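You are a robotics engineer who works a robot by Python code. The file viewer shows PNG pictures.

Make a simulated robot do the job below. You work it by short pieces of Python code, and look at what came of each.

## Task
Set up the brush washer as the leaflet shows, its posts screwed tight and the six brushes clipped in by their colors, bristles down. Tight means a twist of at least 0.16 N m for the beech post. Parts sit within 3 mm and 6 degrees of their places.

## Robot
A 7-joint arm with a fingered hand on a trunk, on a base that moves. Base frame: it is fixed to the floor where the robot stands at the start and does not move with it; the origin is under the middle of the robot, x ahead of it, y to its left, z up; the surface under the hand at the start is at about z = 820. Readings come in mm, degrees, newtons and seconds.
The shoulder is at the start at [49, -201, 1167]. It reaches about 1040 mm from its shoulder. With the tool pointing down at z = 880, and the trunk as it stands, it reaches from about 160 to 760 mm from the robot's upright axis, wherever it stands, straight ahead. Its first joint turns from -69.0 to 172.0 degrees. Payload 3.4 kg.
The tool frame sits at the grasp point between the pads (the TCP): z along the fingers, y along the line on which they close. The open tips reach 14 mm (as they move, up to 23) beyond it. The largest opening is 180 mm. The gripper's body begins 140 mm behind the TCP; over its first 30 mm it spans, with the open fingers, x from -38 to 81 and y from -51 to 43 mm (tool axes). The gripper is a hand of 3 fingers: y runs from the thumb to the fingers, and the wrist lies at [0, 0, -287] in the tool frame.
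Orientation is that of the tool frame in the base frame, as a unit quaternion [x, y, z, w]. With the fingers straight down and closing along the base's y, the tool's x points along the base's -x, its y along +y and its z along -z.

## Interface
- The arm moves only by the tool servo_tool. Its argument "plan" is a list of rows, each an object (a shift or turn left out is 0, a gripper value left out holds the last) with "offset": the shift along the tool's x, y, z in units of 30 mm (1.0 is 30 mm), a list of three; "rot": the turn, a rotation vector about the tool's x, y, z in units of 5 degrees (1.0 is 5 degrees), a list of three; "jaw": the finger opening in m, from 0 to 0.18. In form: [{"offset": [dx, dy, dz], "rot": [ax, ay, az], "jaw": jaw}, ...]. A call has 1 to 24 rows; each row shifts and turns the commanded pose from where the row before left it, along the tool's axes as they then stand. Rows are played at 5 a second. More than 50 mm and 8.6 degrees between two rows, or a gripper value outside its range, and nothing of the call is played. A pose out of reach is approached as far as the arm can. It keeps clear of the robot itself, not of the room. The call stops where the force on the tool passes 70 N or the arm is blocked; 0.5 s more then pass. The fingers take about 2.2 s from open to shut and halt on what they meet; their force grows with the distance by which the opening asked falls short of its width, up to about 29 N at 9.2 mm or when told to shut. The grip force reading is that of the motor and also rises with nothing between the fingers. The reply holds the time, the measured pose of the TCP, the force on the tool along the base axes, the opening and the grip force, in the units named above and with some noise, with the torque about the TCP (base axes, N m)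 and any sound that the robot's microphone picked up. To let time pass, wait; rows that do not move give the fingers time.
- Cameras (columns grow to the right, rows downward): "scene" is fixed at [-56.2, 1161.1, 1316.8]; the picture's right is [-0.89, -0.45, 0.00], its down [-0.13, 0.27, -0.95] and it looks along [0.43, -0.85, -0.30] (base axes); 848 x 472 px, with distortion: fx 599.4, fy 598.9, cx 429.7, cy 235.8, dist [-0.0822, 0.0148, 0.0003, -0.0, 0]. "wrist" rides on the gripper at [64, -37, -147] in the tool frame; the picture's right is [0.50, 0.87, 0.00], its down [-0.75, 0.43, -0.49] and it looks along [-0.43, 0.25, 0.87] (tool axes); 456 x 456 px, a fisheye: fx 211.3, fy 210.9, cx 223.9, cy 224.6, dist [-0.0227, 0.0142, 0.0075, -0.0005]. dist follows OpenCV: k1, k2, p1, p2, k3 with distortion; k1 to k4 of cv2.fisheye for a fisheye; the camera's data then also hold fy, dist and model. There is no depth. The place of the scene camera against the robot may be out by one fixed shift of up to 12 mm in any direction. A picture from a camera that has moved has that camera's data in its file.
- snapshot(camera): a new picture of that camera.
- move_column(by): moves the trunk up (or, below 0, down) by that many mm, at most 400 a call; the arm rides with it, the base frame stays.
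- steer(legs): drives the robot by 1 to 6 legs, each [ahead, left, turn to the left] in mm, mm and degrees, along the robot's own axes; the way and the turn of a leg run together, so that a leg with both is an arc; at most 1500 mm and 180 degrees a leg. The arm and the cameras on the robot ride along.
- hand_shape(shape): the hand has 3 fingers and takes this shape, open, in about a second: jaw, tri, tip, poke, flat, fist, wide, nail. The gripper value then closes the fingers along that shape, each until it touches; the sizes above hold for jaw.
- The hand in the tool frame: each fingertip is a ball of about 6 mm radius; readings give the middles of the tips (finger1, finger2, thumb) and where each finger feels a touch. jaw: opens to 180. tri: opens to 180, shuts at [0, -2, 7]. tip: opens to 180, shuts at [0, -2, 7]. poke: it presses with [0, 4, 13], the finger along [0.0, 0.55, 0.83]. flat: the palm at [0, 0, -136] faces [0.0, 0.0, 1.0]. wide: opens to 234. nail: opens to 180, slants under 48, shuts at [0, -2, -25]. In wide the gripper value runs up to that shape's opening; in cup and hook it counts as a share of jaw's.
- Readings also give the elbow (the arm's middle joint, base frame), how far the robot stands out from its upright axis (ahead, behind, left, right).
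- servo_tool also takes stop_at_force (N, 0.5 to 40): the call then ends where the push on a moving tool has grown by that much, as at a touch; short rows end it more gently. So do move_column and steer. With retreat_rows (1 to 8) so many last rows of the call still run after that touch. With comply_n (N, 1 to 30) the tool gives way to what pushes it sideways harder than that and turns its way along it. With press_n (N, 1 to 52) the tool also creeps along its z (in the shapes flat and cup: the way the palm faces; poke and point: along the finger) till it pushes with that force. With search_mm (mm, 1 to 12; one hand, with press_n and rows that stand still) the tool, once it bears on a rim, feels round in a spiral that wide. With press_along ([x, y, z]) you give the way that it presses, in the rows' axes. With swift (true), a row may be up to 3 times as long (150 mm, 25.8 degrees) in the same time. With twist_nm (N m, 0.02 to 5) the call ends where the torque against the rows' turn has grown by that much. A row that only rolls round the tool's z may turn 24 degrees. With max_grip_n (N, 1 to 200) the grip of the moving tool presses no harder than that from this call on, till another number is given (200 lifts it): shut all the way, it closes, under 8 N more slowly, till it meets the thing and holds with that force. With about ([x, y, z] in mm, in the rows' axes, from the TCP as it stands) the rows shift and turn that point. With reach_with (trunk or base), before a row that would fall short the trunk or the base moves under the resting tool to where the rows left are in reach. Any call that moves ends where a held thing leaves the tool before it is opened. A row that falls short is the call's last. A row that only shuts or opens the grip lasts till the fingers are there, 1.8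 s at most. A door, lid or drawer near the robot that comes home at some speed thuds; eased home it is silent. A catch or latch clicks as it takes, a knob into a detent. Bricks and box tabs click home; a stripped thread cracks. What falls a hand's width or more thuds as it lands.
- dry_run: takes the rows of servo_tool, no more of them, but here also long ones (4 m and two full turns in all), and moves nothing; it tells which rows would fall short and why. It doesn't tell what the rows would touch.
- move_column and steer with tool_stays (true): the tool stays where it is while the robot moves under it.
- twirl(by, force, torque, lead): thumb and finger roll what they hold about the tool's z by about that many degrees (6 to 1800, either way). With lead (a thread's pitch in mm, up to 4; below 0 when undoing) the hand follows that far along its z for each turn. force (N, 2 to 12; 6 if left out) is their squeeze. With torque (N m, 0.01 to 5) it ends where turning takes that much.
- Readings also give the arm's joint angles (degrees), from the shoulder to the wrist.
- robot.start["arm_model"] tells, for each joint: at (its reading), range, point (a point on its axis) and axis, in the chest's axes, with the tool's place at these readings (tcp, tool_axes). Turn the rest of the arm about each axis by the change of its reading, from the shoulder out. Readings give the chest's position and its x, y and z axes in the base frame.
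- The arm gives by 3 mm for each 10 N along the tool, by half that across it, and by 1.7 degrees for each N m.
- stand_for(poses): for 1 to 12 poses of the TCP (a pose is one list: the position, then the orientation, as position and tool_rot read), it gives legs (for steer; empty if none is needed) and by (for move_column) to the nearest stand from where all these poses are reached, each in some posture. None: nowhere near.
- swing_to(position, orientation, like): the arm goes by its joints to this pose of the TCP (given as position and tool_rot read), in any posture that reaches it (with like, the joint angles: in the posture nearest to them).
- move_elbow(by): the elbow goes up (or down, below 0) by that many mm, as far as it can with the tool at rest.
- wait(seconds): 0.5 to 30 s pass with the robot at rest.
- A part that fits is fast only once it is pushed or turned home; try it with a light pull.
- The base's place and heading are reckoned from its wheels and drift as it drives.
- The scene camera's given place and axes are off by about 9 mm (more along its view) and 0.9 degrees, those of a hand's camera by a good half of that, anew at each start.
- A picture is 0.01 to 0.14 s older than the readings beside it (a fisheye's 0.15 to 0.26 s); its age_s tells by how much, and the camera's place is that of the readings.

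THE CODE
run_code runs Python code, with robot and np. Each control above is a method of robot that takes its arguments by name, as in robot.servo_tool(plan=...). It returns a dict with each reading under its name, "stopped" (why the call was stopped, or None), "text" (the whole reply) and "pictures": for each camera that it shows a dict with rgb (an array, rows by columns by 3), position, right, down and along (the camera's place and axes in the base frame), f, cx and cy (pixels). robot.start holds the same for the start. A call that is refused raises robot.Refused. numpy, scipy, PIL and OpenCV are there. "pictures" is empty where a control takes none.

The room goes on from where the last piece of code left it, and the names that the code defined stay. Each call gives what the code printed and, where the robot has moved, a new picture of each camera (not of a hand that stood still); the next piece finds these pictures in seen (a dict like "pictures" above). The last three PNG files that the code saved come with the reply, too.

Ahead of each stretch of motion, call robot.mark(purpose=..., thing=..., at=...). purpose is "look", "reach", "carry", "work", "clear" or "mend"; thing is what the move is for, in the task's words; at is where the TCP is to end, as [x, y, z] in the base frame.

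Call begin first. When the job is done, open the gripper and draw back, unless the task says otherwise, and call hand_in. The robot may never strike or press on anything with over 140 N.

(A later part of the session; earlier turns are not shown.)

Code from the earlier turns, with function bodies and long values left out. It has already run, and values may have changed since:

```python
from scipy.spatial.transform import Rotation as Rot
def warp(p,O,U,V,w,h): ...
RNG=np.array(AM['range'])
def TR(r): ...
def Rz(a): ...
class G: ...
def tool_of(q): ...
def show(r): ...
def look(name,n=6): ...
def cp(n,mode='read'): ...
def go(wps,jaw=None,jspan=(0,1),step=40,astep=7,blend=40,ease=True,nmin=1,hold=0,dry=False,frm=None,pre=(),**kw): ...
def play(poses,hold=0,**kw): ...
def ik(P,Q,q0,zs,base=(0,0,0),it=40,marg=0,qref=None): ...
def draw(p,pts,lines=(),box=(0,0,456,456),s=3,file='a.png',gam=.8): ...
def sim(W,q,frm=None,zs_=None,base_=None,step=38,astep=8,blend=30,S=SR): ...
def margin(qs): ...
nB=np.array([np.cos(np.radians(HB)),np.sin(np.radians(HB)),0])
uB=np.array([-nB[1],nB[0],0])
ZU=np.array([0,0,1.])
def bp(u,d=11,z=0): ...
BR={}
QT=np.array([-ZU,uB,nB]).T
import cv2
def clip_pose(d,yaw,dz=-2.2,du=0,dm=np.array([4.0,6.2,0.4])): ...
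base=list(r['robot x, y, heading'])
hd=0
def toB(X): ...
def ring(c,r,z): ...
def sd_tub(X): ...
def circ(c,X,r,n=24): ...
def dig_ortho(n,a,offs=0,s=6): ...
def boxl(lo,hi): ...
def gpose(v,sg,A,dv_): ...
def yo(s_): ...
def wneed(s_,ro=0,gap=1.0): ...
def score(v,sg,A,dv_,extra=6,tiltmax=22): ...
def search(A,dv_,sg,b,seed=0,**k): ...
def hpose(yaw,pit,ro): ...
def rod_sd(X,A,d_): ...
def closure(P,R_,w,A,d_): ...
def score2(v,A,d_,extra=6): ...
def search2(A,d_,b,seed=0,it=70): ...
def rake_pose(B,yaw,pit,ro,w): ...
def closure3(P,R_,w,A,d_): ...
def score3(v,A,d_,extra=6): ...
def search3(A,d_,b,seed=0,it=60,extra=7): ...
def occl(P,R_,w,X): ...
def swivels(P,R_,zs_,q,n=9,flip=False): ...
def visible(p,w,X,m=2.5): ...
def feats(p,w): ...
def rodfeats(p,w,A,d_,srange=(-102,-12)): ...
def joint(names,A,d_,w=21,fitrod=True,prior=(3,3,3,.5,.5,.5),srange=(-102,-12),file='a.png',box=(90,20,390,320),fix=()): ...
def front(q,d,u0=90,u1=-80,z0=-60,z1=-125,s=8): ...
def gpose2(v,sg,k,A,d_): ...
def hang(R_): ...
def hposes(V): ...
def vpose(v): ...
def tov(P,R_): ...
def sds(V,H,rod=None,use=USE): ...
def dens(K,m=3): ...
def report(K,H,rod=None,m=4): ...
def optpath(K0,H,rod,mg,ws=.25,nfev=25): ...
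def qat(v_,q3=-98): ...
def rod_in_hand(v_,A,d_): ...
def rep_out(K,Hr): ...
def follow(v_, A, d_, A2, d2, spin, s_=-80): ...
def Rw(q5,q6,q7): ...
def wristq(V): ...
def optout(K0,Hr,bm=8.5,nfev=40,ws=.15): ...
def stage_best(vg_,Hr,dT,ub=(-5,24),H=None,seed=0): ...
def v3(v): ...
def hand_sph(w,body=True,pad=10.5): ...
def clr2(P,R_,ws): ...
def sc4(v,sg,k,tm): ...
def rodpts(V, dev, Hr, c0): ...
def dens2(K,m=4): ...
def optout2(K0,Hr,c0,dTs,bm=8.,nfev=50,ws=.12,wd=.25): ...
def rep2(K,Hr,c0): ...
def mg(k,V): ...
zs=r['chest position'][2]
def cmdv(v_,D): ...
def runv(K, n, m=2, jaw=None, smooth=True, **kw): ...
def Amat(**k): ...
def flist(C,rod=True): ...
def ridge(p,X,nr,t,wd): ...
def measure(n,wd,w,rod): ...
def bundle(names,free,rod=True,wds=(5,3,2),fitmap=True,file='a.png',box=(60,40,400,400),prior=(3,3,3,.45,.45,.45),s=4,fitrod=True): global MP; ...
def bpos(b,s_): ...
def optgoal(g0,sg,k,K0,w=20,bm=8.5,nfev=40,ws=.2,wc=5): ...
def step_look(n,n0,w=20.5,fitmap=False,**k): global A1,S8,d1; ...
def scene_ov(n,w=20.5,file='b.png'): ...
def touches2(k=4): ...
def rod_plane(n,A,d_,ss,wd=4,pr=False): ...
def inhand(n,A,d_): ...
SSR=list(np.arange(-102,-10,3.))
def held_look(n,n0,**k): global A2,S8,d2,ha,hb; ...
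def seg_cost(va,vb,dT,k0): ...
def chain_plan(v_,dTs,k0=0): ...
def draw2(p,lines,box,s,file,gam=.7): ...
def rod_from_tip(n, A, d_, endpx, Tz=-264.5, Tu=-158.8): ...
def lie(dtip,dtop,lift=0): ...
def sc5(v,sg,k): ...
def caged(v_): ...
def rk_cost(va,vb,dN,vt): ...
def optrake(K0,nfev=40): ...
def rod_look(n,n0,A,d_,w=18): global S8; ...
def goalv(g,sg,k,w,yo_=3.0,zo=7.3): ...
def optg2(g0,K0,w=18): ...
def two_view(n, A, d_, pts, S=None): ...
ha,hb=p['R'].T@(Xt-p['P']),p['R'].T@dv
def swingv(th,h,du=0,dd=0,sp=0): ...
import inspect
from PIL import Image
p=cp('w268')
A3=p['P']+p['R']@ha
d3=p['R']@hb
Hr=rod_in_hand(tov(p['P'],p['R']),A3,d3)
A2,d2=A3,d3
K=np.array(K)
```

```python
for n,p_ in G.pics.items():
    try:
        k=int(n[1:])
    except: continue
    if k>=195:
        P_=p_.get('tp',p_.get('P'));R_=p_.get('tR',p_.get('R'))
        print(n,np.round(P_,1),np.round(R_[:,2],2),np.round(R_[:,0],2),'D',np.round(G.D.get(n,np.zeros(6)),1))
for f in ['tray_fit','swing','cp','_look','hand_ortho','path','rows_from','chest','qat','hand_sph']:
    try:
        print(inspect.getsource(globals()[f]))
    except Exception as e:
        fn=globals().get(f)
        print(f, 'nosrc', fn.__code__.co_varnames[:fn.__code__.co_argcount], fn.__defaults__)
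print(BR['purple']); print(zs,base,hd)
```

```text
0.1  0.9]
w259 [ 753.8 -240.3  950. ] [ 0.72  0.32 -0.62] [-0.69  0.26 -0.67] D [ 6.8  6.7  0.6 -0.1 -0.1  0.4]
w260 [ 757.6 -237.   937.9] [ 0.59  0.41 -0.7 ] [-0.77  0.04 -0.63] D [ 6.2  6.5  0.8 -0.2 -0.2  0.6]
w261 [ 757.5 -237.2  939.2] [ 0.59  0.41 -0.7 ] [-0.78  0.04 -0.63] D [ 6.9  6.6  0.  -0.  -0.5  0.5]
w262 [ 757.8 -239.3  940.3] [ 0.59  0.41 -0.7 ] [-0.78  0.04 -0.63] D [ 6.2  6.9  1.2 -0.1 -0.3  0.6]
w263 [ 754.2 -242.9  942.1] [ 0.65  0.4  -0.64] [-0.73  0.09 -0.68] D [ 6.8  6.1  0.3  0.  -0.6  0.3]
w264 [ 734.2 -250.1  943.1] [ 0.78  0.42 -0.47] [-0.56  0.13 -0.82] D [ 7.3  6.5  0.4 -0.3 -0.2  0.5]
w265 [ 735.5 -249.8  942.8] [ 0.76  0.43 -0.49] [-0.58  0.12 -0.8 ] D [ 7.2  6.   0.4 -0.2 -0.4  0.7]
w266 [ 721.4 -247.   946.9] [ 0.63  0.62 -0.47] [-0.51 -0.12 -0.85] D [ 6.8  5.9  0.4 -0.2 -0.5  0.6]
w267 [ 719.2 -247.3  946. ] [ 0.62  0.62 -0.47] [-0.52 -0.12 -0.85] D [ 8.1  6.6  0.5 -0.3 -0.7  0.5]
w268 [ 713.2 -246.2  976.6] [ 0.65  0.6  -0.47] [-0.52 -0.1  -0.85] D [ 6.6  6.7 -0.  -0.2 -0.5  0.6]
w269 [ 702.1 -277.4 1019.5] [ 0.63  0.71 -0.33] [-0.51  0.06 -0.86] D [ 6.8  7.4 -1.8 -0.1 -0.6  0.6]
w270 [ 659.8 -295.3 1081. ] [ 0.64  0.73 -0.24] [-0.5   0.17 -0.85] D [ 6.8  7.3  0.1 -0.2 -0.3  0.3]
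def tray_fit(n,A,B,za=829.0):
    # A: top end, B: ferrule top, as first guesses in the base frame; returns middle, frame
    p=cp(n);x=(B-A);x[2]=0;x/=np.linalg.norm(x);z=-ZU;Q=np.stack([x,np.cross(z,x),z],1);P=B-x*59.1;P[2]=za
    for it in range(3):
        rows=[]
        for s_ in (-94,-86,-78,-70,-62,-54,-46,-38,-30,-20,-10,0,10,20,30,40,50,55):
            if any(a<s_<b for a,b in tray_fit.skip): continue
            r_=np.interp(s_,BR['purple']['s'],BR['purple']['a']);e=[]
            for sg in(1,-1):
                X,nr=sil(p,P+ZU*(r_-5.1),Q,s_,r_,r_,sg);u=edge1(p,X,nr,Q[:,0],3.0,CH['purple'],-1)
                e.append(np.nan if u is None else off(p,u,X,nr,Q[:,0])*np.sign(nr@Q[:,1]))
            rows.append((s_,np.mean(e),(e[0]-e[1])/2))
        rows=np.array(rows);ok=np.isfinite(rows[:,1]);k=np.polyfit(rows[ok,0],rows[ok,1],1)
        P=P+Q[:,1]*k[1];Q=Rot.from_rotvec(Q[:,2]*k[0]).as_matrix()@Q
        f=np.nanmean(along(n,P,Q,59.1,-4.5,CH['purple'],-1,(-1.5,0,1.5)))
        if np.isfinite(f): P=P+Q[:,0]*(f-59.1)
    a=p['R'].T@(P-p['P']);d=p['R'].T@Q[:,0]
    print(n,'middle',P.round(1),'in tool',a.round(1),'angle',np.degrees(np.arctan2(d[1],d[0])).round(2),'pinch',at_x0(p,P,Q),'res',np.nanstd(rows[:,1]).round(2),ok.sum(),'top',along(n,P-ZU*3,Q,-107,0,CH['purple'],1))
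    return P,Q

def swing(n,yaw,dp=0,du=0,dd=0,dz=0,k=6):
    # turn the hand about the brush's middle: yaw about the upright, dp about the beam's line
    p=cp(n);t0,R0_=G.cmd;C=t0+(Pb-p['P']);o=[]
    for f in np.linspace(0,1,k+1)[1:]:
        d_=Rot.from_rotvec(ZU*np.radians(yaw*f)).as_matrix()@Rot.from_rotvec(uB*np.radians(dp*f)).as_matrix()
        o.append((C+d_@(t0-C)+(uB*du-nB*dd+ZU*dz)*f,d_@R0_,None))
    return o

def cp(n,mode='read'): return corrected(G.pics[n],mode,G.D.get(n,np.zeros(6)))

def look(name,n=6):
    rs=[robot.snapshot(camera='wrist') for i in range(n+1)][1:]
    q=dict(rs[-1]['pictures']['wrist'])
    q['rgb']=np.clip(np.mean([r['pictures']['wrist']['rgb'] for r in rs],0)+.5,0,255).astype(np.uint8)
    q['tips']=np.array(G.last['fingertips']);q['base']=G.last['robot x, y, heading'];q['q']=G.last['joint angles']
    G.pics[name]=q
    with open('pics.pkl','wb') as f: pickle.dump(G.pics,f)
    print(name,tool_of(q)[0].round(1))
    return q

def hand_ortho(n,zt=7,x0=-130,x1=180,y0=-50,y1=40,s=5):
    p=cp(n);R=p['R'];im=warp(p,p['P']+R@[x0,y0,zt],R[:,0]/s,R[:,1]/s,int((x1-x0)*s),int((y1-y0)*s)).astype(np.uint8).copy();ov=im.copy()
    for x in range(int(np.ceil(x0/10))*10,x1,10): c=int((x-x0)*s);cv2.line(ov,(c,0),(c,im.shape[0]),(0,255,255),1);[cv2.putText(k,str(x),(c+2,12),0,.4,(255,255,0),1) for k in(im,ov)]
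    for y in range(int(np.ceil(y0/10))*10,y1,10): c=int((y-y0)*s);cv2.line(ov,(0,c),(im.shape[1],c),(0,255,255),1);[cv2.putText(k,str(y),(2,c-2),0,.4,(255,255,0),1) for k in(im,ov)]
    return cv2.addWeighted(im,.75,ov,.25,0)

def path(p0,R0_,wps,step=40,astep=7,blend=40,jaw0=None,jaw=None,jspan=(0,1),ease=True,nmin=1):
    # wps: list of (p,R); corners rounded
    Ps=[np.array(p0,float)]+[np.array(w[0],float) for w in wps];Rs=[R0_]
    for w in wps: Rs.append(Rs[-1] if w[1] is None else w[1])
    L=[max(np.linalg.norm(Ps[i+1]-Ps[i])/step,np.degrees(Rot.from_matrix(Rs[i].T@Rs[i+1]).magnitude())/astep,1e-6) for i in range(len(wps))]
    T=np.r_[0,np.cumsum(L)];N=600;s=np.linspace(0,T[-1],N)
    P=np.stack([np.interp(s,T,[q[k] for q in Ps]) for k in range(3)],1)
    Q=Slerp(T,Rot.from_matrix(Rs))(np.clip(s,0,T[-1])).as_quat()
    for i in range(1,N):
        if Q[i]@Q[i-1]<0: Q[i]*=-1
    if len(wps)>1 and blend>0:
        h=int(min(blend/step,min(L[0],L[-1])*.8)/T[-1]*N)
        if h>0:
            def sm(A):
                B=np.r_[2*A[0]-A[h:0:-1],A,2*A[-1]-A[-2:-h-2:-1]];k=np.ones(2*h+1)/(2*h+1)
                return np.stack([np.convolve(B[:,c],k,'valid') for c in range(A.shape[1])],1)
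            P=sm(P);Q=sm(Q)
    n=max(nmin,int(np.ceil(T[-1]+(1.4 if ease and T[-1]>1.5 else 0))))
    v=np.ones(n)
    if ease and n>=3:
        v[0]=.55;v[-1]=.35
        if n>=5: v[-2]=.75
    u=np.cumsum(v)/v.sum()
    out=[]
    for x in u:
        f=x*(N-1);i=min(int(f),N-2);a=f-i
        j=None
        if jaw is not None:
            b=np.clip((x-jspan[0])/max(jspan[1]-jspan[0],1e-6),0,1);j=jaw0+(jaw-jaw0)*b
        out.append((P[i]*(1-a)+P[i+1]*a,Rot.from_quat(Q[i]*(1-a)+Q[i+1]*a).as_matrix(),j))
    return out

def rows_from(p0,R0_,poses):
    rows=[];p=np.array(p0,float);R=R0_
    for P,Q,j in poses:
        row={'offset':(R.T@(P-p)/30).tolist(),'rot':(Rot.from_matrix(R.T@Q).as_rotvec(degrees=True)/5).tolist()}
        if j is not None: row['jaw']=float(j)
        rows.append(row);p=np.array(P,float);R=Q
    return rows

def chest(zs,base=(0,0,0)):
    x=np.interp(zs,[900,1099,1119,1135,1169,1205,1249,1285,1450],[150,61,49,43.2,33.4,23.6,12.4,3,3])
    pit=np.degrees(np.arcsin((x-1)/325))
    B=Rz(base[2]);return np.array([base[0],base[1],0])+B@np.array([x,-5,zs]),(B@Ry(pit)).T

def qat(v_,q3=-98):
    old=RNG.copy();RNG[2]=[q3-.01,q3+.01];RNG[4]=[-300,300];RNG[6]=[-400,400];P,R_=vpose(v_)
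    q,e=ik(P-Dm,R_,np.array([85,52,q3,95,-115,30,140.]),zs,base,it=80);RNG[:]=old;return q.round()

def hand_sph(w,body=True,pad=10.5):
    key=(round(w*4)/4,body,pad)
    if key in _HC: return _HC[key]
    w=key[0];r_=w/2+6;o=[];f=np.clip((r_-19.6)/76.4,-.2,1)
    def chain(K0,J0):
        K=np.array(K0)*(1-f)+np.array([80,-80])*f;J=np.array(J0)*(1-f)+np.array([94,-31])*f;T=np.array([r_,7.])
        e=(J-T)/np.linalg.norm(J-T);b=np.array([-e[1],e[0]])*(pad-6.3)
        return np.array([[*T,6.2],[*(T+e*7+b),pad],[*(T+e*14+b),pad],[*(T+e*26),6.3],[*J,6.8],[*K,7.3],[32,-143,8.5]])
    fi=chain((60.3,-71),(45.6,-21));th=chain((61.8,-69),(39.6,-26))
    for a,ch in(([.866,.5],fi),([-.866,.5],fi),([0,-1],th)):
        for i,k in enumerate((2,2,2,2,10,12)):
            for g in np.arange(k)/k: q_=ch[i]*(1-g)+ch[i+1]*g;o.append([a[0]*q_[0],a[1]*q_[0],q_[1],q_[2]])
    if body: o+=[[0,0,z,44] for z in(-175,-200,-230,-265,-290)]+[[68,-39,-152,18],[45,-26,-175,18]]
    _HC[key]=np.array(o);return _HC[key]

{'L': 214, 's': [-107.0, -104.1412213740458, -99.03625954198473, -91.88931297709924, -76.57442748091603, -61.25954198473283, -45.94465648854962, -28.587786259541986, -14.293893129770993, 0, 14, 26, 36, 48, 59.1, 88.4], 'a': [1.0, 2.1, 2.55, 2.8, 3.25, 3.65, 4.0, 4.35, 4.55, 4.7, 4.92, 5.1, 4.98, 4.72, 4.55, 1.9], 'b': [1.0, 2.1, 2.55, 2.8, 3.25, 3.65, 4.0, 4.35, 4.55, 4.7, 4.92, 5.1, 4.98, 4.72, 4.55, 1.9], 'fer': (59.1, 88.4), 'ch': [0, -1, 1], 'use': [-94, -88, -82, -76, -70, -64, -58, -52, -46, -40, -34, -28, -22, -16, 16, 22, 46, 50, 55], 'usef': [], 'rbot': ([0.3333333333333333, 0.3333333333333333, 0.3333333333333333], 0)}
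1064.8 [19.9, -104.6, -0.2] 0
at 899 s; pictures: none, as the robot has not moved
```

```python
for n,p_ in G.pics.items():
    try:
        k=int(n[1:])
    except: continue
    if k>=150 and k<250:
        P_=p_.get('tp',p_.get('P'));R_=p_.get('tR',p_.get('R'))
        if P_ is None: P_,R_=tool_of(p_)
        print(n,np.round(P_,1).tolist(),np.round(R_[:,2],2).tolist(),np.round(R_[:,1],2).tolist(),np.round(p_['base'][:2]).tolist(),np.round(p_['q']).astype(int).tolist())
```

```text
1.4, -321.1, 1136.7] [1.0, -0.09, -0.02] [0.08, 1.0, -0.03] [22.0, 188.0] [77, 77, -108, 88, -61, -34, 61]
w181 [573.4, 328.0, 823.9] [0.19, 0.0, -0.98] [-0.98, 0.01, -0.19] [22.0, 188.0] [86, 0, -121, 88, 72, -60, -82]
w182 [548.5, 328.9, 805.6] [0.0, 0.0, -1.0] [-1.0, 0.1, -0.0] [22.0, 188.0] [82, -1, -117, 81, 85, -63, -89]
w183 [549.0, 332.6, 806.2] [0.0, 0.0, -1.0] [-0.95, 0.32, -0.0] [22.0, 188.0] [81, -2, -116, 80, 84, -63, -76]
w184 [547.0, 331.9, 833.9] [0.0, 0.0, -1.0] [-0.95, 0.32, -0.0] [22.0, 188.0] [84, 0, -114, 84, 85, -65, -75]
w185 [750.6, -369.1, 1063.5] [0.99, 0.12, -0.01] [-0.12, 0.99, -0.01] [22.0, 188.0] [82, 72, -119, 65, -105, -38, 113]
w186 [764.7, -364.5, 1063.6] [0.99, 0.13, 0.02] [-0.13, 0.99, 0.02] [22.0, 188.0] [80, 69, -119, 62, -104, -40, 115]
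w187 [780.1, -363.7, 1062.8] [0.99, 0.13, 0.02] [-0.13, 0.99, 0.02] [22.0, 188.0] [80, 67, -118, 58, -104, -40, 117]
w188 [781.9, -364.0, 1060.4] [0.99, 0.13, 0.02] [-0.13, 0.99, 0.02] [22.0, 188.0] [80, 66, -118, 58, -104, -40, 117]
w189 [778.8, -364.3, 1062.2] [0.99, 0.13, -0.01] [-0.13, 0.99, 0.02] [22.0, 188.0] [82, 67, -119, 59, -106, -38, 119]
w190 [779.7, -364.6, 1060.6] [0.99, 0.13, -0.05] [-0.13, 0.99, 0.02] [22.0, 188.0] [84, 68, -120, 60, -108, -34, 120]
w191 [781.3, -364.5, 1060.4] [0.99, 0.13, -0.07] [-0.13, 0.99, 0.02] [22.0, 188.0] [85, 68, -121, 61, -110, -33, 122]
w192 [780.0, -365.9, 1057.5] [0.99, 0.12, -0.1] [-0.12, 0.99, 0.02] [22.0, 188.0] [87, 68, -122, 62, -111, -30, 123]
w193 [779.9, -364.5, 1056.3] [0.99, 0.13, -0.1] [-0.12, 0.99, 0.02] [22.0, 188.0] [86, 68, -122, 61, -111, -31, 123]
w194 [763.8, -364.9, 1056.0] [0.99, 0.13, -0.1] [-0.13, 0.99, 0.02] [22.0, 188.0] [87, 71, -121, 65, -111, -30, 121]
w195 [778.8, -364.8, 1057.7] [0.99, 0.13, -0.1] [-0.13, 0.99, 0.02] [22.0, 188.0] [86, 68, -121, 62, -111, -30, 123]
w196 [750.4, -366.9, 1054.2] [0.99, 0.13, -0.1] [-0.13, 0.99, 0.02] [22.0, 188.0] [86, 73, -120, 67, -110, -30, 120]
w197 [750.4, -366.9, 1054.2] [0.99, 0.13, -0.1] [-0.13, 0.99, 0.02] [22.0, 188.0] [86, 73, -120, 67, -110, -30, 120]
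w198 [698.5, -360.6, 1067.7] [0.99, 0.12, -0.1] [-0.12, 0.99, 0.02] [22.0, 188.0] [87, 82, -119, 79, -110, -28, 114]
w199 [709.0, -362.5, 968.8] [0.98, 0.07, 0.21] [-0.06, 1.0, -0.04] [22.0, 188.0] [57, 59, -117, 48, -86, -67, 104]
w200 [711.1, -365.6, 968.2] [0.98, 0.06, 0.21] [-0.06, 1.0, -0.04] [22.0, 188.0] [57, 59, -117, 48, -86, -67, 105]
w201 [716.1, -364.7, 989.7] [0.99, 0.06, 0.1] [-0.06, 1.0, -0.03] [22.0, 188.0] [65, 66, -118, 59, -90, -56, 102]
w202 [716.1, -364.7, 989.7] [0.99, 0.06, 0.1] [-0.06, 1.0, -0.03] [22.0, 188.0] [65, 66, -118, 59, -90, -56, 102]
w203 [708.9, -366.3, 966.6] [0.97, 0.06, 0.22] [-0.05, 1.0, -0.07] [22.0, 188.0] [56, 59, -116, 48, -86, -68, 103]
w204 [708.8, -366.4, 966.5] [0.97, 0.05, 0.22] [-0.04, 1.0, -0.07] [22.0, 188.0] [56, 59, -116, 48, -86, -68, 103]
w205 [708.9, -366.4, 966.5] [0.97, 0.06, 0.22] [-0.04, 1.0, -0.07] [22.0, 188.0] [56, 59, -116, 48, -86, -68, 102]
w206 [715.5, -368.8, 1017.1] [1.0, 0.06, -0.0] [-0.06, 1.0, -0.03] [22.0, 188.0] [72, 72, -117, 68, -94, -44, 100]
w207 [714.9, -371.8, 1139.9] [0.97, 0.09, -0.21] [-0.1, 1.0, -0.02] [22.0, 188.0] [74, 82, -97, 79, -125, -14, 123]
w208 [732.2, -369.4, 1141.9] [0.97, 0.09, -0.21] [-0.09, 1.0, -0.02] [22.0, 188.0] [75, 80, -97, 77, -127, -13, 126]
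w209 [734.2, -366.7, 1139.5] [0.97, 0.08, -0.21] [-0.09, 1.0, -0.02] [22.0, 188.0] [75, 79, -97, 76, -126, -13, 125]
w210 [750.7, -366.9, 1139.3] [0.97, 0.09, -0.21] [-0.09, 1.0, -0.02] [22.0, 188.0] [76, 77, -98, 74, -129, -13, 128]
w211 [748.8, -367.3, 1137.5] [0.98, -0.1, -0.17] [0.1, 0.99, -0.01] [22.0, 188.0] [50, 76, -78, 80, -65, -20, 62]
w212 [749.6, -363.5, 1139.5] [0.93, -0.33, -0.18] [0.33, 0.94, -0.02] [22.0, 188.0] [53, 72, -84, 90, -32, -41, 32]
w213 [751.3, -362.0, 1140.0] [0.93, -0.33, -0.18] [0.33, 0.94, -0.02] [22.0, 188.0] [53, 72, -84, 90, -31, -42, 32]
w214 [738.8, -366.1, 1138.2] [0.91, -0.37, -0.18] [0.37, 0.93, -0.02] [22.0, 188.0] [52, 72, -84, 92, -29, -46, 30]
w215 [736.7, -366.4, 1139.7] [0.9, -0.37, -0.24] [0.37, 0.93, -0.05] [22.0, 188.0] [54, 73, -84, 95, -21, -46, 22]
w216 [752.1, -365.3, 1136.8] [0.9, -0.37, -0.24] [0.37, 0.93, -0.05] [22.0, 188.0] [55, 71, -84, 92, -20, -45, 21]
w217 [735.5, -365.6, 1137.8] [0.91, -0.37, -0.19] [0.37, 0.93, -0.03] [22.0, 188.0] [51, 73, -83, 93, -28, -46, 28]
w218 [735.8, -366.4, 1141.6] [0.89, -0.37, -0.26] [0.37, 0.93, -0.06] [22.0, 188.0] [54, 74, -84, 96, -19, -46, 19]
w219 [735.8, -366.2, 1141.5] [0.89, -0.37, -0.26] [0.37, 0.93, -0.06] [22.0, 188.0] [54, 74, -84, 96, -19, -46, 19]
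w220 [738.7, -365.5, 1141.7] [0.89, -0.37, -0.28] [0.37, 0.93, -0.07] [22.0, 188.0] [55, 73, -84, 96, -17, -46, 17]
w221 [739.1, -366.3, 1141.0] [0.89, -0.37, -0.28] [0.37, 0.93, -0.07] [22.0, 188.0] [55, 73, -84, 95, -17, -45, 17]
w222 [749.1, -366.9, 1139.5] [0.89, -0.37, -0.28] [0.37, 0.93, -0.07] [22.0, 188.0] [55, 72, -84, 94, -16, -45, 16]
w223 [506.2, -290.1, 854.0] [-0.13, 0.03, -0.99] [0.21, 0.98, 0.0] [22.0, 188.0] [61, 63, -89, 86, 82, -71, -54]
w224 [505.7, -288.8, 838.8] [-0.13, 0.03, -0.99] [0.21, 0.98, 0.0] [22.0, 188.0] [59, 62, -89, 85, 82, -69, -54]
w225 [506.5, -290.4, 838.8] [-0.13, 0.03, -0.99] [0.21, 0.98, 0.0] [22.0, 188.0] [59, 62, -89, 85, 82, -69, -54]
w226 [501.6, -289.3, 869.7] [0.0, 0.0, -1.0] [0.21, 0.98, 0.0] [22.0, 188.0] [58, 70, -88, 98, 74, -64, -47]
w227 [500.7, -288.3, 813.5] [0.0, -0.0, -1.0] [0.28, 0.96, -0.0] [22.0, 188.0] [54, 66, -89, 92, 72, -59, -42]
w228 [500.1, -289.8, 807.5] [0.0, -0.01, -1.0] [0.28, 0.96, -0.01] [22.0, 188.0] [53, 65, -89, 91, 71, -58, -43]
w229 [501.0, -288.4, 822.9] [0.0, -0.0, -1.0] [0.28, 0.96, -0.0] [22.0, 188.0] [54, 67, -88, 93, 72, -60, -42]
w230 [500.2, -288.9, 809.1] [-0.0, -0.0, -1.0] [0.28, 0.96, -0.0] [22.0, 188.0] [53, 65, -88, 91, 72, -59, -43]
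w231 [433.2, -267.9, 813.7] [0.0, -0.0, -1.0] [0.25, 0.97, -0.0] [22.0, 188.0] [48, 73, -89, 105, 64, -56, -35]
w232 [432.0, -269.5, 805.1] [0.0, -0.0, -1.0] [0.25, 0.97, -0.0] [22.0, 188.0] [48, 72, -89, 104, 64, -56, -35]
w233 [431.0, -268.4, 825.8] [0.0, -0.0, -1.0] [0.25, 0.97, -0.0] [22.0, 188.0] [48, 74, -88, 107, 65, -58, -35]
w234 [754.8, -374.4, 1058.1] [0.99, -0.1, 0.02] [0.11, 0.99, -0.04] [22.0, 188.0] [46, 64, -84, 60, -89, -40, 87]
w235 [764.4, -371.7, 1059.1] [0.99, -0.1, 0.02] [0.1, 0.99, -0.02] [22.0, 188.0] [47, 63, -83, 58, -90, -38, 88]
w236 [774.0, -372.6, 1060.2] [0.99, -0.1, 0.02] [0.1, 0.99, -0.02] [22.0, 188.0] [48, 62, -83, 56, -91, -38, 90]
w237 [728.3, -376.3, 1062.3] [0.99, -0.1, 0.02] [0.1, 0.99, -0.02] [22.0, 188.0] [44, 68, -82, 65, -87, -41, 86]
w238 [726.6, -373.8, 1063.1] [0.99, -0.11, 0.02] [0.11, 0.99, -0.02] [20.0, -105.0] [37, 50, -79, 89, -58, -58, 35]
w239 [473.1, -310.3, 816.8] [0.07, 0.0, -1.0] [0.0, 1.0, 0.0] [20.0, -105.0] [46, 50, -86, 112, 47, -72, -23]
w240 [474.2, -311.6, 808.4] [0.07, 0.0, -1.0] [-0.0, 1.0, -0.0] [20.0, -105.0] [45, 50, -86, 111, 46, -71, -23]
w241 [531.0, -313.0, 880.3] [0.03, 0.0, -1.0] [-0.0, 1.0, 0.0] [20.0, -105.0] [54, 48, -81, 108, 59, -79, -29]
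w242 [546.3, -312.8, 847.9] [0.03, 0.0, -1.0] [-0.0, 1.0, 0.0] [20.0, -105.0] [52, 45, -82, 102, 58, -76, -32]
w243 [546.4, -313.3, 839.6] [0.03, 0.0, -1.0] [-0.0, 1.0, 0.0] [20.0, -105.0] [52, 44, -82, 101, 57, -75, -32]
w244 [546.8, -314.9, 840.8] [0.03, 0.0, -1.0] [-0.0, 1.0, 0.0] [20.0, -105.0] [52, 44, -82, 101, 58, -75, -32]
w245 [544.4, -311.3, 844.0] [0.03, 0.0, -1.0] [-0.0, 1.0, 0.0] [20.0, -105.0] [52, 44, -82, 102, 57, -76, -31]
w246 [543.7, -309.5, 842.0] [0.03, 0.0, -1.0] [-0.0, 1.0, 0.0] [20.0, -105.0] [52, 44, -82, 101, 57, -76, -31]
w247 [545.1, -311.0, 858.1] [0.03, 0.0, -1.0] [0.0, 1.0, 0.0] [20.0, -105.0] [52, 45, -82, 103, 58, -77, -31]
w248 [716.2, -376.7, 1134.9] [0.91, 0.41, -0.01] [-0.41, 0.91, 0.04] [20.0, -105.0] [38, 66, -61, 90, -117, -19, 98]
w249 [727.9, -376.9, 1136.6] [0.52, 0.86, -0.01] [-0.85, 0.52, 0.03] [20.0, -105.0] [76, 55, -102, 56, -161, -61, 155]
at 899 s; pictures: none, as the robot has not moved
```

```python
print(RNG)
q0=np.array(G.last['joint angles']);print(q0)
def Rdown(h,al=90):
    a=np.radians(al);f_=Rz(h)@np.array([1.,0,0]);z=f_*np.cos(a)-ZU*np.sin(a);y=np.cross(ZU,f_);return np.stack([np.cross(y,z),y,z],1)
Rl=Rdown(-56.5);print(Rl@hb)
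oP2=np.array([38.8,-4,6.9]);x_=np.array([1,-.034,.005]);x_/=np.linalg.norm(x_);y_=np.cross([0,0,1.],x_);y_/=np.linalg.norm(y_);oQ2=np.stack([x_,y_,np.cross(x_,y_)],1)
print(QT, nB, uB)
Pc,Rc_=clip_pose(35,55,dm=np.array([6.5,6.5,0]));Pc0,Rc0=clip_pose(50,20,dm=np.array([6.5,6.5,0]))
print(Pc,Rc_[:,2],Rc_[:,0])
for zs_ in (1065,1200,1300,1409):
    q,e=ik(*G.cmd,q0,zs_,base,it=100)
    W=[(np.array([590,-312,1000.]),Rdown(0,50)),(np.array([590,-312,850.]),Rl)]
    ps,qs,me=sim(W,q,zs_=zs_);print(zs_,'start',q.round(),'lay',qs[-1].round(),round(me,1),margin(qs))
    W2=[(np.array([570,-312,870.]),Rdown(-28)),(np.array([545,-312,842.]),Rdown(0,88))]
    ps2,qs2,me=sim(W2,qs[-1],frm=W[-1],zs_=zs_);print('   regrip',qs2[-1].round(),round(me,1),margin(qs2))
    W3=[(np.array([600,-345,1060.]),Rdown(10,30)),(Pc0,Rc0),(Pc,Rc_)]
    ps3,qs3,me=sim(W3,qs2[-1],frm=W2[-1],zs_=zs_);print('   clip',qs3[-1].round(),round(me,1),margin(qs3))
print(G.last['elbow'] if 'elbow' in G.last else G.last.keys())
```

```text
[[ -66.  170.]
 [ -23.  147.]
 [-147.  147.]
 [   2.  144.]
 [-164.  164.]
 [-115.  115.]
 [-172.  172.]]
[ 86.4  83.5 -62.9 113.2 -48.8  30.3  78.5]
[-1.   -0.01 -0.09]
[[-0.   -0.07  1.  ]
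 [-0.    1.    0.07]
 [-1.    0.    0.  ]] [1.   0.07 0.  ] [-0.07  1.    0.  ]
[ 732.21 -377.16 1135.55] [ 0.51  0.86 -0.  ] [-0.03  0.01 -1.  ]
1065 start [ 85.  84. -63. 113. -47.  29.  76.] lay [  80.   46.  -46.   89. -103.  115.  172.] 72.2 [58. 63. 76. 18. 58.  0.  0.]
   regrip [ 85.  52. -55. 109. -96. 111. 142.] 59.1 [82. 69. 92. 35. 61.  0.  0.]
   clip [ 63.  64. -30.  83. -35.  55.  27.] 0.3 [81. 60. 92. 11. 54.  4. 30.]
1200 start [ 60.  78. -69. 109. -27.  18.  42.] lay [  51.   33.  -30.   89. -129.  115.  172.] 13.5 [67. 56. 56. 19. 35.  0.  0.]
   regrip [  52.   43.  -40.  100. -119.  109.  129.] 2.7 [115.  56. 107.  44.  35.   0.   0.]
   clip [ 114.   65. -119.   75. -162.  -52.  171.] 8.6 [51. 66. 27. 11.  2.  6.  1.]
1300 start [ 41.  70. -63. 103. -14.  17.  19.] lay [ 102.   36. -132.  101.   94.  -54.   27.] 0.2 [ 53.  59.   0.   9.  70.  58. 120.]
   regrip [ 103.   40. -136.  112.   83.  -51.  -19.] 0.2 [ 66.  59.  11.  32.  70.  60. 145.]
   clip [  99.   55. -126.   62. -148.  -61.  157.] 0.3 [60. 63.  8.  8. 16. 54. 15.]
1409 start [ 27.  61. -55.  94. -10.  20.   4.] lay [ 66.  39. -96.  90.  70. -69.  22.] 0.3 [ 93.  62.  38.  18.  94.  45. 150.]
   regrip [  68.   44. -104.  101.   65.  -64.  -25.] 0.2 [101.  62.  43.  43.  94.  46. 147.]
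   clip [  74.   53. -100.   51. -161.  -64.  156.] 0.3 [96. 67. 42. 18.  3. 51. 16.]
[180.3, -679.3, 1054.7]
at 899 s; pictures: none, as the robot has not moved
```

```python
from scipy.spatial.transform import Slerp
P0_,R0c=G.cmd
sl=Slerp([0,1],Rot.from_matrix([R0c,Rl]));print('total turn',np.degrees(Rot.from_matrix(R0c.T@Rl).magnitude()))
for f in np.linspace(0,1,9):
    R_=sl(f).as_matrix();print(round(f,2),'z',R_[:,2].round(2),'brush',(R_@hb).round(2))
I1=(np.array([595,-305,1060.]),sl(.2).as_matrix())
def track(ps,a=None,b=None):
    a=ha if a is None else a;b=hb if b is None else b
    for P,R_,_ in ps:
        T=P+R_@(a+b*214);print(P.round(),'tip',T.round(),toB(T).round(),{k:round(v) for k,v in sorted(clr2(P,R_,(10,)).items(),key=lambda t:t[1])[:2]})
ps,qs,me=sim([I1],q0,step=25,astep=5);track(ps);print(qs[-1].round(),me)
q,e=qs[-1],0
for zs_ in np.linspace(1065,1409,12): q,e=ik(*I1,q,zs_,base,it=60)
print(q.round(),e)
I2=(np.array([588,-312,960.]),sl(.62).as_matrix());I3=(np.array([587,-312,872.]),Rl)
ps,qs,me=sim([I2,I3],q,frm=I1,zs_=1409,step=25,astep=6);track(ps);print(qs[::3].round(),me)
```

```text
total turn 103.53530412678869
0.0 z [ 0.65  0.73 -0.24] brush [ 0.27 -0.4  -0.87]
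0.12 z [ 0.69  0.62 -0.37] brush [ 0.05 -0.45 -0.89]
0.25 z [ 0.69  0.51 -0.51] brush [-0.17 -0.47 -0.86]
0.38 z [ 0.65  0.4  -0.65] brush [-0.38 -0.46 -0.8 ]
0.5 z [ 0.57  0.29 -0.76] brush [-0.57 -0.42 -0.7 ]
0.62 z [ 0.47  0.19 -0.86] brush [-0.74 -0.35 -0.58]
0.75 z [ 0.33  0.11 -0.94] brush [-0.87 -0.25 -0.43]
0.88 z [ 0.17  0.04 -0.98] brush [-0.96 -0.14 -0.26]
1.0 z [-0.  0. -1.] brush [-1.   -0.01 -0.09]
[ 652. -298. 1079.] tip [ 694. -367.  912.] [-143.   86. -187.] {'yellow': 69, 'white': 72}
[ 638. -300. 1074.] tip [ 666. -373.  906.] [-146.  113. -192.] {'yellow': 82, 'white': 87}
[ 624. -301. 1070.] tip [ 639. -377.  901.] [-149.  141. -198.] {'yellow': 94, 'white': 102}
[ 610. -303. 1065.] tip [ 611. -381.  897.] [-151.  169. -202.] {'yellow': 107, 'white': 116}
[ 600. -304. 1062.] tip [ 590. -384.  894.] [-152.  190. -205.] {'yellow': 117, 'white': 126}
[ 595. -305. 1060.] tip [ 580. -385.  893.] [-152.  200. -206.] {'yellow': 121, 'white': 130}
[ 95.  89. -61. 123. -74.  45. 125.] 0.21168846028688412
[ 34.  74. -67. 107. -60.   4.  73.] 0.2531258689721538
[ 594. -306. 1053.] tip [ 570. -386.  887.] [-152.  210. -211.] {'yellow': 121, 'white': 130}
[ 594. -306. 1040.] tip [ 552. -387.  878.] [-152.  228. -221.] {'yellow': 121, 'white': 129}
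[ 593. -307. 1027.] tip [ 534. -387.  870.] [-151.  246. -229.] {'yellow': 122, 'white': 128}
[ 592. -308. 1014.] tip [ 517. -386.  863.] [-149.  264. -236.] {'yellow': 123, 'white': 128}
[ 591. -309. 1001.] tip [ 500. -384.  858.] [-145.  280. -241.] {'yellow': 126, 'tub': 127}
[ 590. -310.  988.] tip [ 484. -381.  853.] [-141.  296. -246.] {'tub': 120, 'collarR': 122}
[ 589. -311.  975.] tip [ 469. -377.  850.] [-136.  311. -249.] {'tub': 109, 'collarR': 115}
[ 588. -312.  962.] tip [ 455. -371.  847.] [-130.  324. -251.] {'tub': 98, 'collarR': 108}
[ 588. -312.  949.] tip [ 443. -365.  846.] [-122.  336. -253.] {'tub': 88, 'collarR': 103}
[ 588. -312.  936.] tip [ 432. -357.  846.] [-114.  346. -253.] {'tub': 80, 'collarR': 99}
[ 588. -312.  924.] tip [ 423. -348.  846.] [-104.  354. -253.] {'tub': 73, 'collarR': 97}
[ 587. -312.  911.] tip [ 416. -339.  846.] [ -95.  361. -252.] {'tub': 67, 'collarR': 96}
[ 587. -312.  899.] tip [ 410. -329.  847.] [ -84.  366. -251.] {'tub': 63, 'collarR': 97}
[ 587. -312.  886.] tip [ 406. -319.  849.] [ -74.  370. -250.] {'tub': 57, 'collarR': 97}
[ 587. -312.  876.] tip [ 404. -311.  850.] [ -66.  371. -249.] {'tub': 54, 'collarR': 96}
[ 587. -312.  872.] tip [ 403. -307.  850.] [ -62.  371. -249.] {'tub': 52, 'collarR': 94}
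[[  34.   74.  -67.  107.  -60.    4.   73.]
 [ 101.   65. -147.  111.  -42.  -15.   82.]
 [ 100.   59. -147.  118.    4.  -26.   53.]
 [ 102.   49. -147.  117.   32.  -32.   48.]
 [ 102.   37. -147.  109.   61.  -34.   43.]
 [  98.   28. -144.   96.   92.  -38.   29.]] 2.5031449539860615
at 899 s; pictures: none, as the robot has not moved
```

```python
I1=(np.array([590,-305,1080.]),G.cmd[1])
robot.mark(purpose='mend',thing='purple brush',at=[587,-312,850])
go([I1],dry=True)
r=go([I1],step=22,stop_at_force=None) if False else go([I1],step=22)
r=robot.move_column(by=345,tool_stays=True);show(r);print(r['text'][:900])
```

```text
4 every row is in reach
t 901.0 p [ 591.6 -302.9 1081.4] z [ 0.65  0.73 -0.24] y [-0.58  0.67  0.47] F [-0.5, -0.5, -0.5] T [0.01, 0.0, 0.0] open 2.6 gf 3.6 stop None
   q [82.7, 96.1, -62.7, 124.5, -37.8, 26.3, 69.8] tips [[9.5, 6.2, 8.1], [-4.8, 0.7, 6.4], [-0.2, -6.7, 6.8]] {'touch': [[7.1, 4.1, 8.4], [-1.4, 0.6, 7.2], [0.7, -3.9, 7.6]]}
   err [1.6 2.1 1.4] [0.06 0.05 0.02]
t 906.6 p [ 591.2 -303.1 1080.6] z [ 0.65  0.72 -0.24] y [-0.57  0.67  0.47] F [0.1, -0.9, 0.3] T [0.01, -0.03, -0.02] open 2.6 gf 3.7 stop None
   q [40.4, 76.3, -78.8, 117.0, 52.3, 12.9, -53.5] tips [[10.8, 7.4, 8.3], [-4.8, 1.4, 7.1], [-0.2, -6.7, 6.8]] {'touch': [[7.0, 3.9, 7.8], [-2.3, 0.6, 6.9], [1.2, -3.5, 7.3]]}
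time_s: 906.6
position: [591.2, -303.1, 1080.6]
tool_rot: [-0.132, 0.777, 0.383, 0.482]
force: [0.1, -0.9, 0.3]
wrist_torque: [0.01, -0.03, -0.02]
opening: 2.6
gripper_force: 3.7
shape: jaw
fingertips: [[10.8, 7.4, 8.3], [-4.8, 1.4, 7.1], [-0.2, -6.7, 6.8]]
touch: [[7.0, 3.9, 7.8], [-2.3, 0.6, 6.9], [1.2, -3.5, 7.3]]
joint angles: [40.4, 76.3, -78.8, 117.0, 52.3, 12.9, -53.5]
elbow: [120.3, -666.0, 1318.4]
trunk travel left (down, up): [-516.0, 27.0]
robot x, y, heading: [19.9, -104.6, -0.2]
stands out: [592.0, 277.0, 265.0, 650.0]
chest position: [21.1, -106.8, 1408.7]
chest axes: [[1.0, -0.0061, -0.0023], [0.0061, 1.0, 0.0056], [0.0023, -0.0056, 1.0]]
at 907 s; pictures: scene, wrist
```

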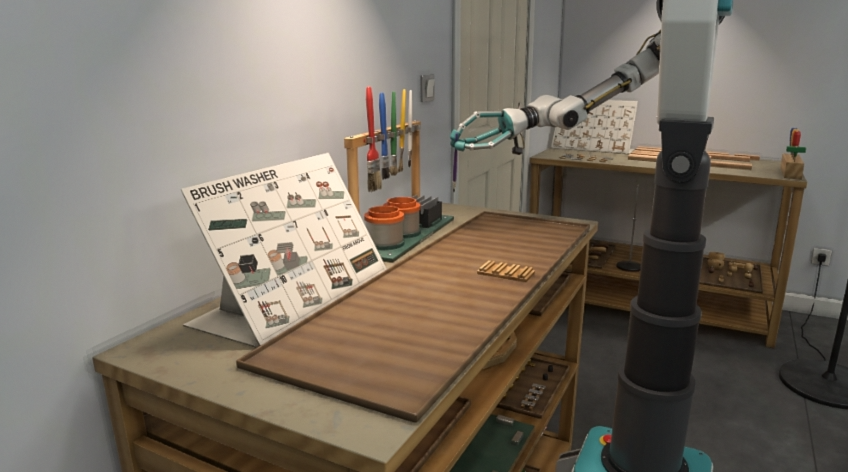

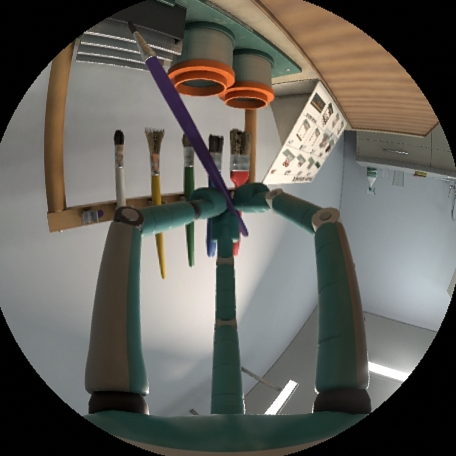

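```python
zs=1408.7;q0=np.array(G.last['joint angles']);G.cmd=TR(G.last)
look('w271',12);G.D['w271']=G.D['w270'].copy();p=cp('w271')
A2,d2=rod_plane('w271',p['P']+p['R']@ha,p['R']@hb,SSR);ha,hb=inhand('w271',A2,d2)
sl=Slerp([0,1],Rot.from_matrix([G.cmd[1],Rl]))
I2=(np.array([586,-312,975.]),sl(.6).as_matrix());I3=(np.array([586,-312,876.]),Rl)
ps,qs,me=sim([I2,I3],q0,step=22,astep=5.5);track(ps);print(qs[::2].round(),me)
go([I2,I3],dry=True,step=22,astep=5.5)
```

```text
w271 [ 591.1 -304.3 1080. ]
n 19 res px 0.25 end True width [(-102, 1.13), (-84, 0.79), (-72, 0.81), (-60, 0.9), (-45, 1.01), (-33, 1.0), (-21, 1.03)]
pinch [4.6 3.  5.8] dir [ 0.54 -0.84  0.09] s -77.7 tip distances [8.  8.9 9.3] along [-0.1 -3.7  5.6]
[ 591. -304. 1076.] tip [ 631. -375.  909.] [-146.  149. -189.] {'yellow': 128, 'white': 133}
[ 591. -304. 1067.] tip [ 615. -380.  899.] [-149.  166. -200.] {'yellow': 129, 'white': 135}
[ 590. -305. 1058.] tip [ 598. -384.  890.] [-152.  182. -209.] {'yellow': 128, 'white': 137}
[ 590. -306. 1049.] tip [ 581. -386.  882.] [-154.  199. -217.] {'yellow': 127, 'white': 136}
[ 589. -307. 1040.] tip [ 564. -388.  875.] [-154.  216. -223.] {'yellow': 126, 'white': 135}
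[ 589. -307. 1031.] tip [ 548. -389.  870.] [-154.  233. -229.] {'yellow': 126, 'white': 134}
[ 588. -308. 1022.] tip [ 531. -389.  865.] [-153.  249. -233.] {'yellow': 126, 'white': 133}
[ 588. -309. 1013.] tip [ 515. -388.  862.] [-151.  265. -237.] {'yellow': 127, 'white': 132}
[ 587. -310. 1004.] tip [ 500. -386.  860.] [-148.  280. -239.] {'yellow': 129, 'white': 131}
[ 587. -310.  995.] tip [ 485. -384.  858.] [-144.  295. -240.] {'tub': 126, 'collarR': 128}
[ 587. -311.  986.] tip [ 472. -380.  858.] [-139.  308. -241.] {'tub': 120, 'collarR': 123}
[ 586. -312.  976.] tip [ 459. -375.  858.] [-134.  321. -241.] {'tub': 111, 'collarR': 117}
[ 586. -312.  965.] tip [ 447. -369.  857.] [-127.  332. -242.] {'tub': 101, 'collarR': 111}
[ 586. -312.  953.] tip [ 437. -363.  855.] [-120.  342. -243.] {'tub': 92, 'collarR': 106}
[ 586. -312.  940.] tip [ 428. -355.  854.] [-111.  350. -245.] {'tub': 83, 'collarR': 102}
[ 586. -312.  928.] tip [ 420. -347.  854.] [-103.  358. -245.] {'tub': 76, 'collarR': 99}
[ 586. -312.  915.] tip [ 413. -338.  853.] [ -94.  363. -245.] {'tub': 70, 'collarR': 97}
[ 586. -312.  902.] tip [ 408. -329.  854.] [ -84.  368. -245.] {'tub': 65, 'collarR': 98}
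[ 586. -312.  890.] tip [ 404. -319.  854.] [ -74.  371. -245.] {'tub': 60, 'collarR': 98}
[ 586. -312.  880.] tip [ 402. -312.  854.] [ -67.  372. -245.] {'tub': 56, 'collarR': 97}
[ 586. -312.  876.] tip [ 402. -308.  854.] [ -63.  373. -244.] {'tub': 54, 'collarR': 95}
[[  40.   76.  -79.  117.   52.   13.  -54.]
 [  11.   70.  -42.  121.   60.   -5.  -60.]
 [   1.   61.  -27.  124.   46.  -22.  -46.]
 [   1.   56.  -25.  125.   39.  -37.  -37.]
 [   5.   51.  -27.  126.   36.  -50.  -28.]
 [  10.   48.  -30.  125.   34.  -62.  -21.]
 [  15.   44.  -33.  122.   34.  -74.  -15.]
 [  20.   39.  -35.  117.   35.  -83.   -9.]
 [  24.   35.  -38.  110.   36.  -90.   -4.]
 [  29.   30.  -39.  102.   38.  -96.   -0.]
 [  32.   26.  -40.   93.   39. -100.    3.]] 0.4206409182963449
21 every row is in reach
at 907 s; pictures: scene, wrist
```

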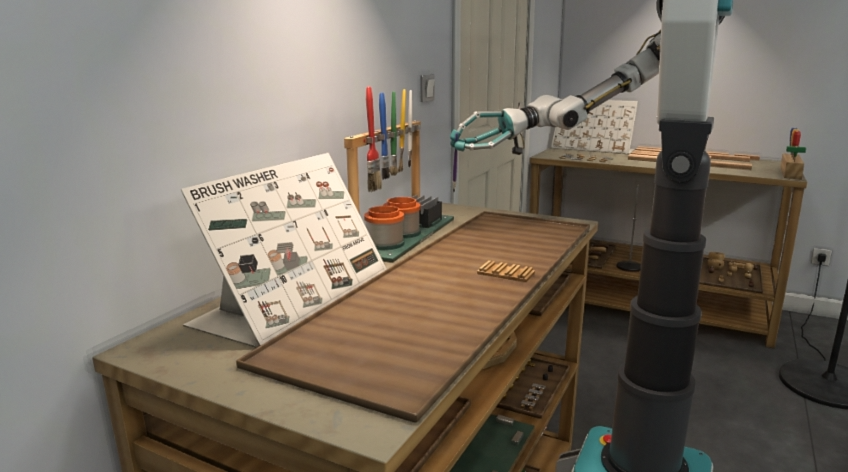

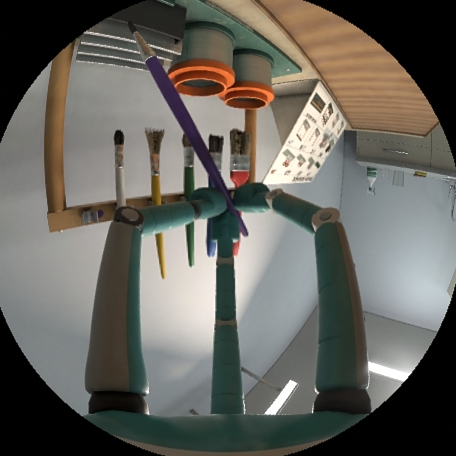

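```python
r=go([I2,I3],step=22,astep=5.5,hold=2)
look('w272',16);G.D['w272']=np.zeros(6);p=cp('w272')
A2,d2=rod_plane('w272',p['P']+p['R']@ha,p['R']@hb,SSR);ha,hb=inhand('w272',A2,d2)
print(A2.round(1),(A2+214*d2).round(1))
def ortho(n,z,x0,x1,y0,y1,s=5,step=10):
    p=cp(n);im=warp(p,np.array([x0,y1,z]),np.array([1.,0,0])/s,np.array([0,-1.,0])/s,int((x1-x0)*s),int((y1-y0)*s)).astype(np.uint8).copy();ov=im.copy()
    for x in range(int(np.ceil(x0/step))*step,x1,step): c=int((x-x0)*s);cv2.line(ov,(c,0),(c,im.shape[0]),(0,255,255),1);[cv2.putText(k,str(x),(c+2,12),0,.4,(255,255,0),1) for k in(im,ov)]
    for y in range(int(np.ceil(y0/step))*step,y1,step): c=int((y1-y)*s);cv2.line(ov,(0,c),(im.shape[1],c),(0,255,255),1);[cv2.putText(k,str(y),(2,c-2),0,.4,(255,255,0),1) for k in(im,ov)]
    return cv2.addWeighted(im,.8,ov,.2,0)
Image.fromarray(np.r_[ortho('w272',833.5,520,660,-380,-250,6),ortho('w246',833.5,520,660,-380,-250,6)]).save('a.png')
```

```text
t 912.2 p [ 585.9 -310.1  875.6] z [ 0.01 -0.   -1.  ] y [0.83 0.56 0.01] F [0.0, 0.0, 0.5] T [0.02, -0.02, -0.01] open 2.6 gf 4.2 stop None
   q [33.2, 27.1, -42.3, 92.0, 40.9, -99.8, 4.3] tips [[9.6, 6.2, 8.2], [-4.3, 2.0, 5.7], [-0.1, -6.7, 6.4]] {'mean force': [-0.13, -0.21, -0.2], 'touch': [[6.9, 4.3, 7.8], None, None]}
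   err [-0.1  1.9 -0.4] [-0.06 -0.36  0.29]
w272 [ 587.  -309.   877.6]
n 23 res px 0.31 end True width [(-102, 1.11), (-90, 0.58), (-78, 0.72), (-66, 0.66), (-54, 1.03), (-42, 0.99), (-30, 1.02), (-18, 1.01)]
pinch [5.1 3.2 5.9] dir [ 0.53 -0.84  0.08] s -77.2 tip distances [5.9 8.6 9.7] along [ 0.  -4.   5.7]
[ 615.6 -302.8  873.2] [ 402.6 -309.7  854.4]
at 912 s; pictures: scene, wrist, a.png
```

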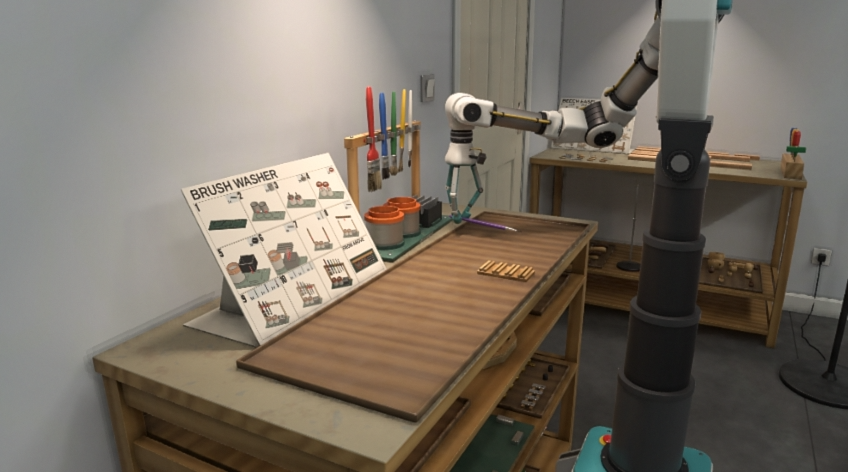

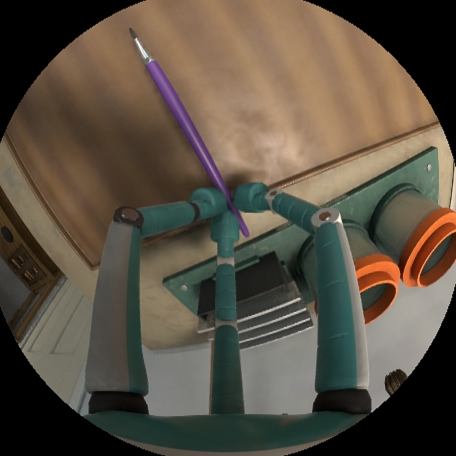

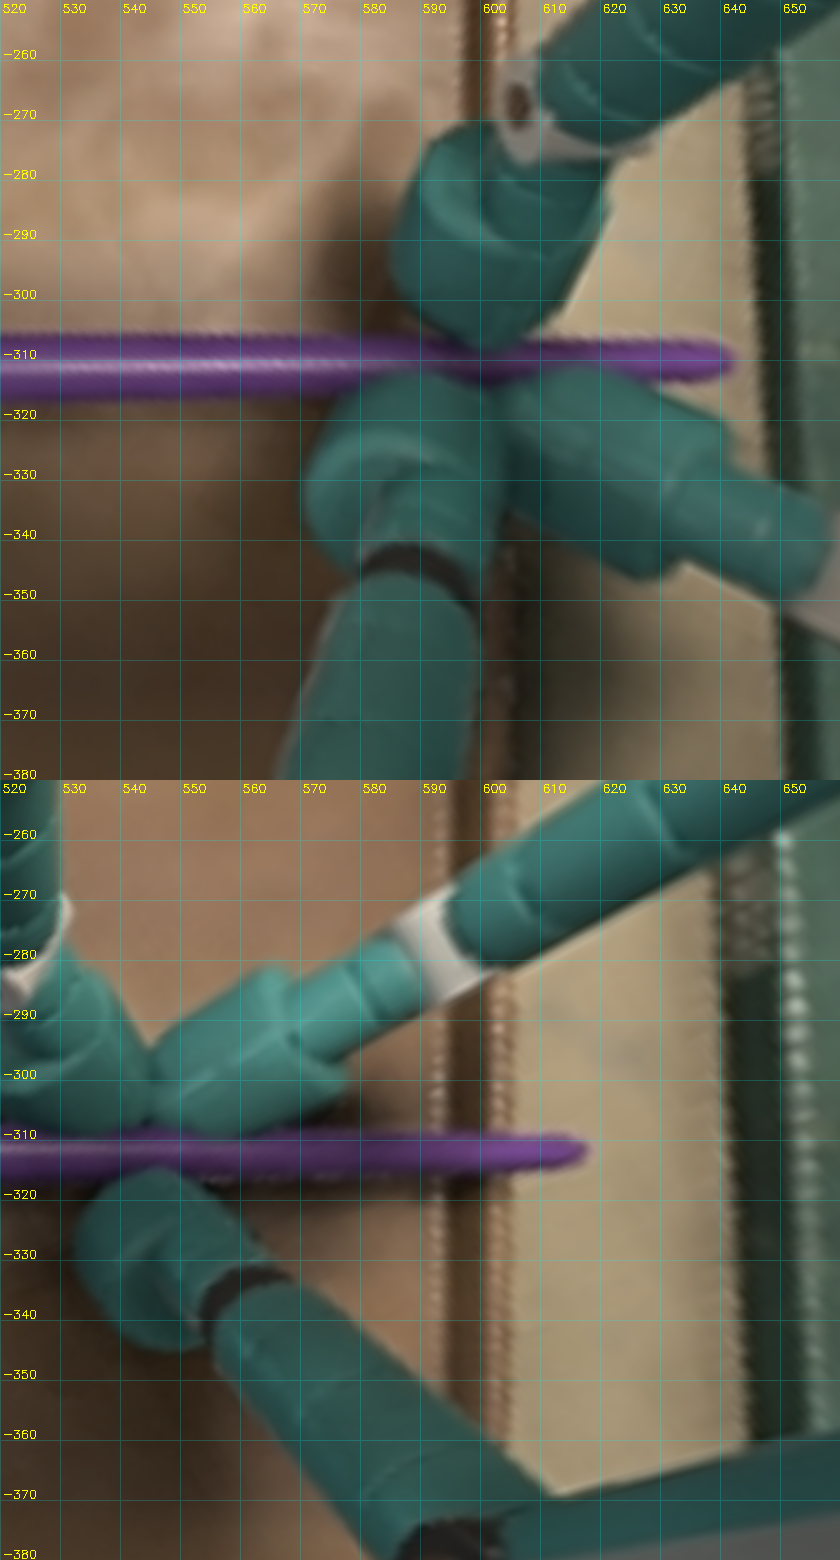

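```python
t0,R0c=G.cmd
d_=Rot.from_rotvec([0,np.radians(1.3),0]).as_matrix();print((d_@p['R']@hb).round(3))
tgt=np.array([t0[0]-1.5,t0[1],847.3])
robot.mark(purpose='mend',thing='purple brush',at=tgt.round().tolist())
r=play([(t0+(tgt-t0)*f,Slerp([0,1],Rot.from_matrix([R0c,d_@R0c]))(min(1,f*1.3)).as_matrix(),None) for f in (.18,.36,.54,.7,.83,.93,1)],hold=2,stop_at_force=1.5)
look('w273',12);G.D['w273']=np.zeros(6);p=cp('w273')
A2,d2=rod_plane('w273',p['P']+p['R']@ha,p['R']@hb,SSR);ha,hb=inhand('w273',A2,d2)
print(A2.round(1),(A2+214*d2).round(1))
Image.fromarray(ortho('w273',833.5,520,660,-360,-260,6)).save('a.png')
```

```text
[-1.   -0.03 -0.07]
t 914.2 p [ 584.5 -311.8  847. ] z [-0.01  0.   -1.  ] y [ 0.83  0.56 -0.01] F [0.3, -0.9, -0.4] T [0.0, 0.0, 0.01] open 2.6 gf 3.5 stop None
   q [32.8, 26.1, -43.3, 87.6, 40.5, -96.8, 2.7] tips [[9.6, 6.2, 8.2], [-4.3, 2.0, 5.7], [-0.1, -6.7, 6.4]] {'mean force': [0.12, -0.16, -0.17], 'touch': [[6.7, 3.6, 7.2], None, None]}
   err [ 0.   0.2 -0.3] [ 0.08 -0.43  0.29]
w273 [ 586.8 -312.4  848.3]
n 23 res px 0.28 end True width [(-102, 1.13), (-90, 0.61), (-78, 0.67), (-66, 0.66), (-54, 0.97), (-42, 0.99), (-30, 1.0), (-18, 1.01)]
pinch [5.  3.2 5.9] dir [ 0.54 -0.84  0.09] s -77.0 tip distances [6.  8.5 9.6] along [ 0.1 -4.   5.6]
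[ 615.  -305.8  843.8] [ 401.5 -310.4  828.8]
at 914 s; pictures: scene, wrist, a.png
```

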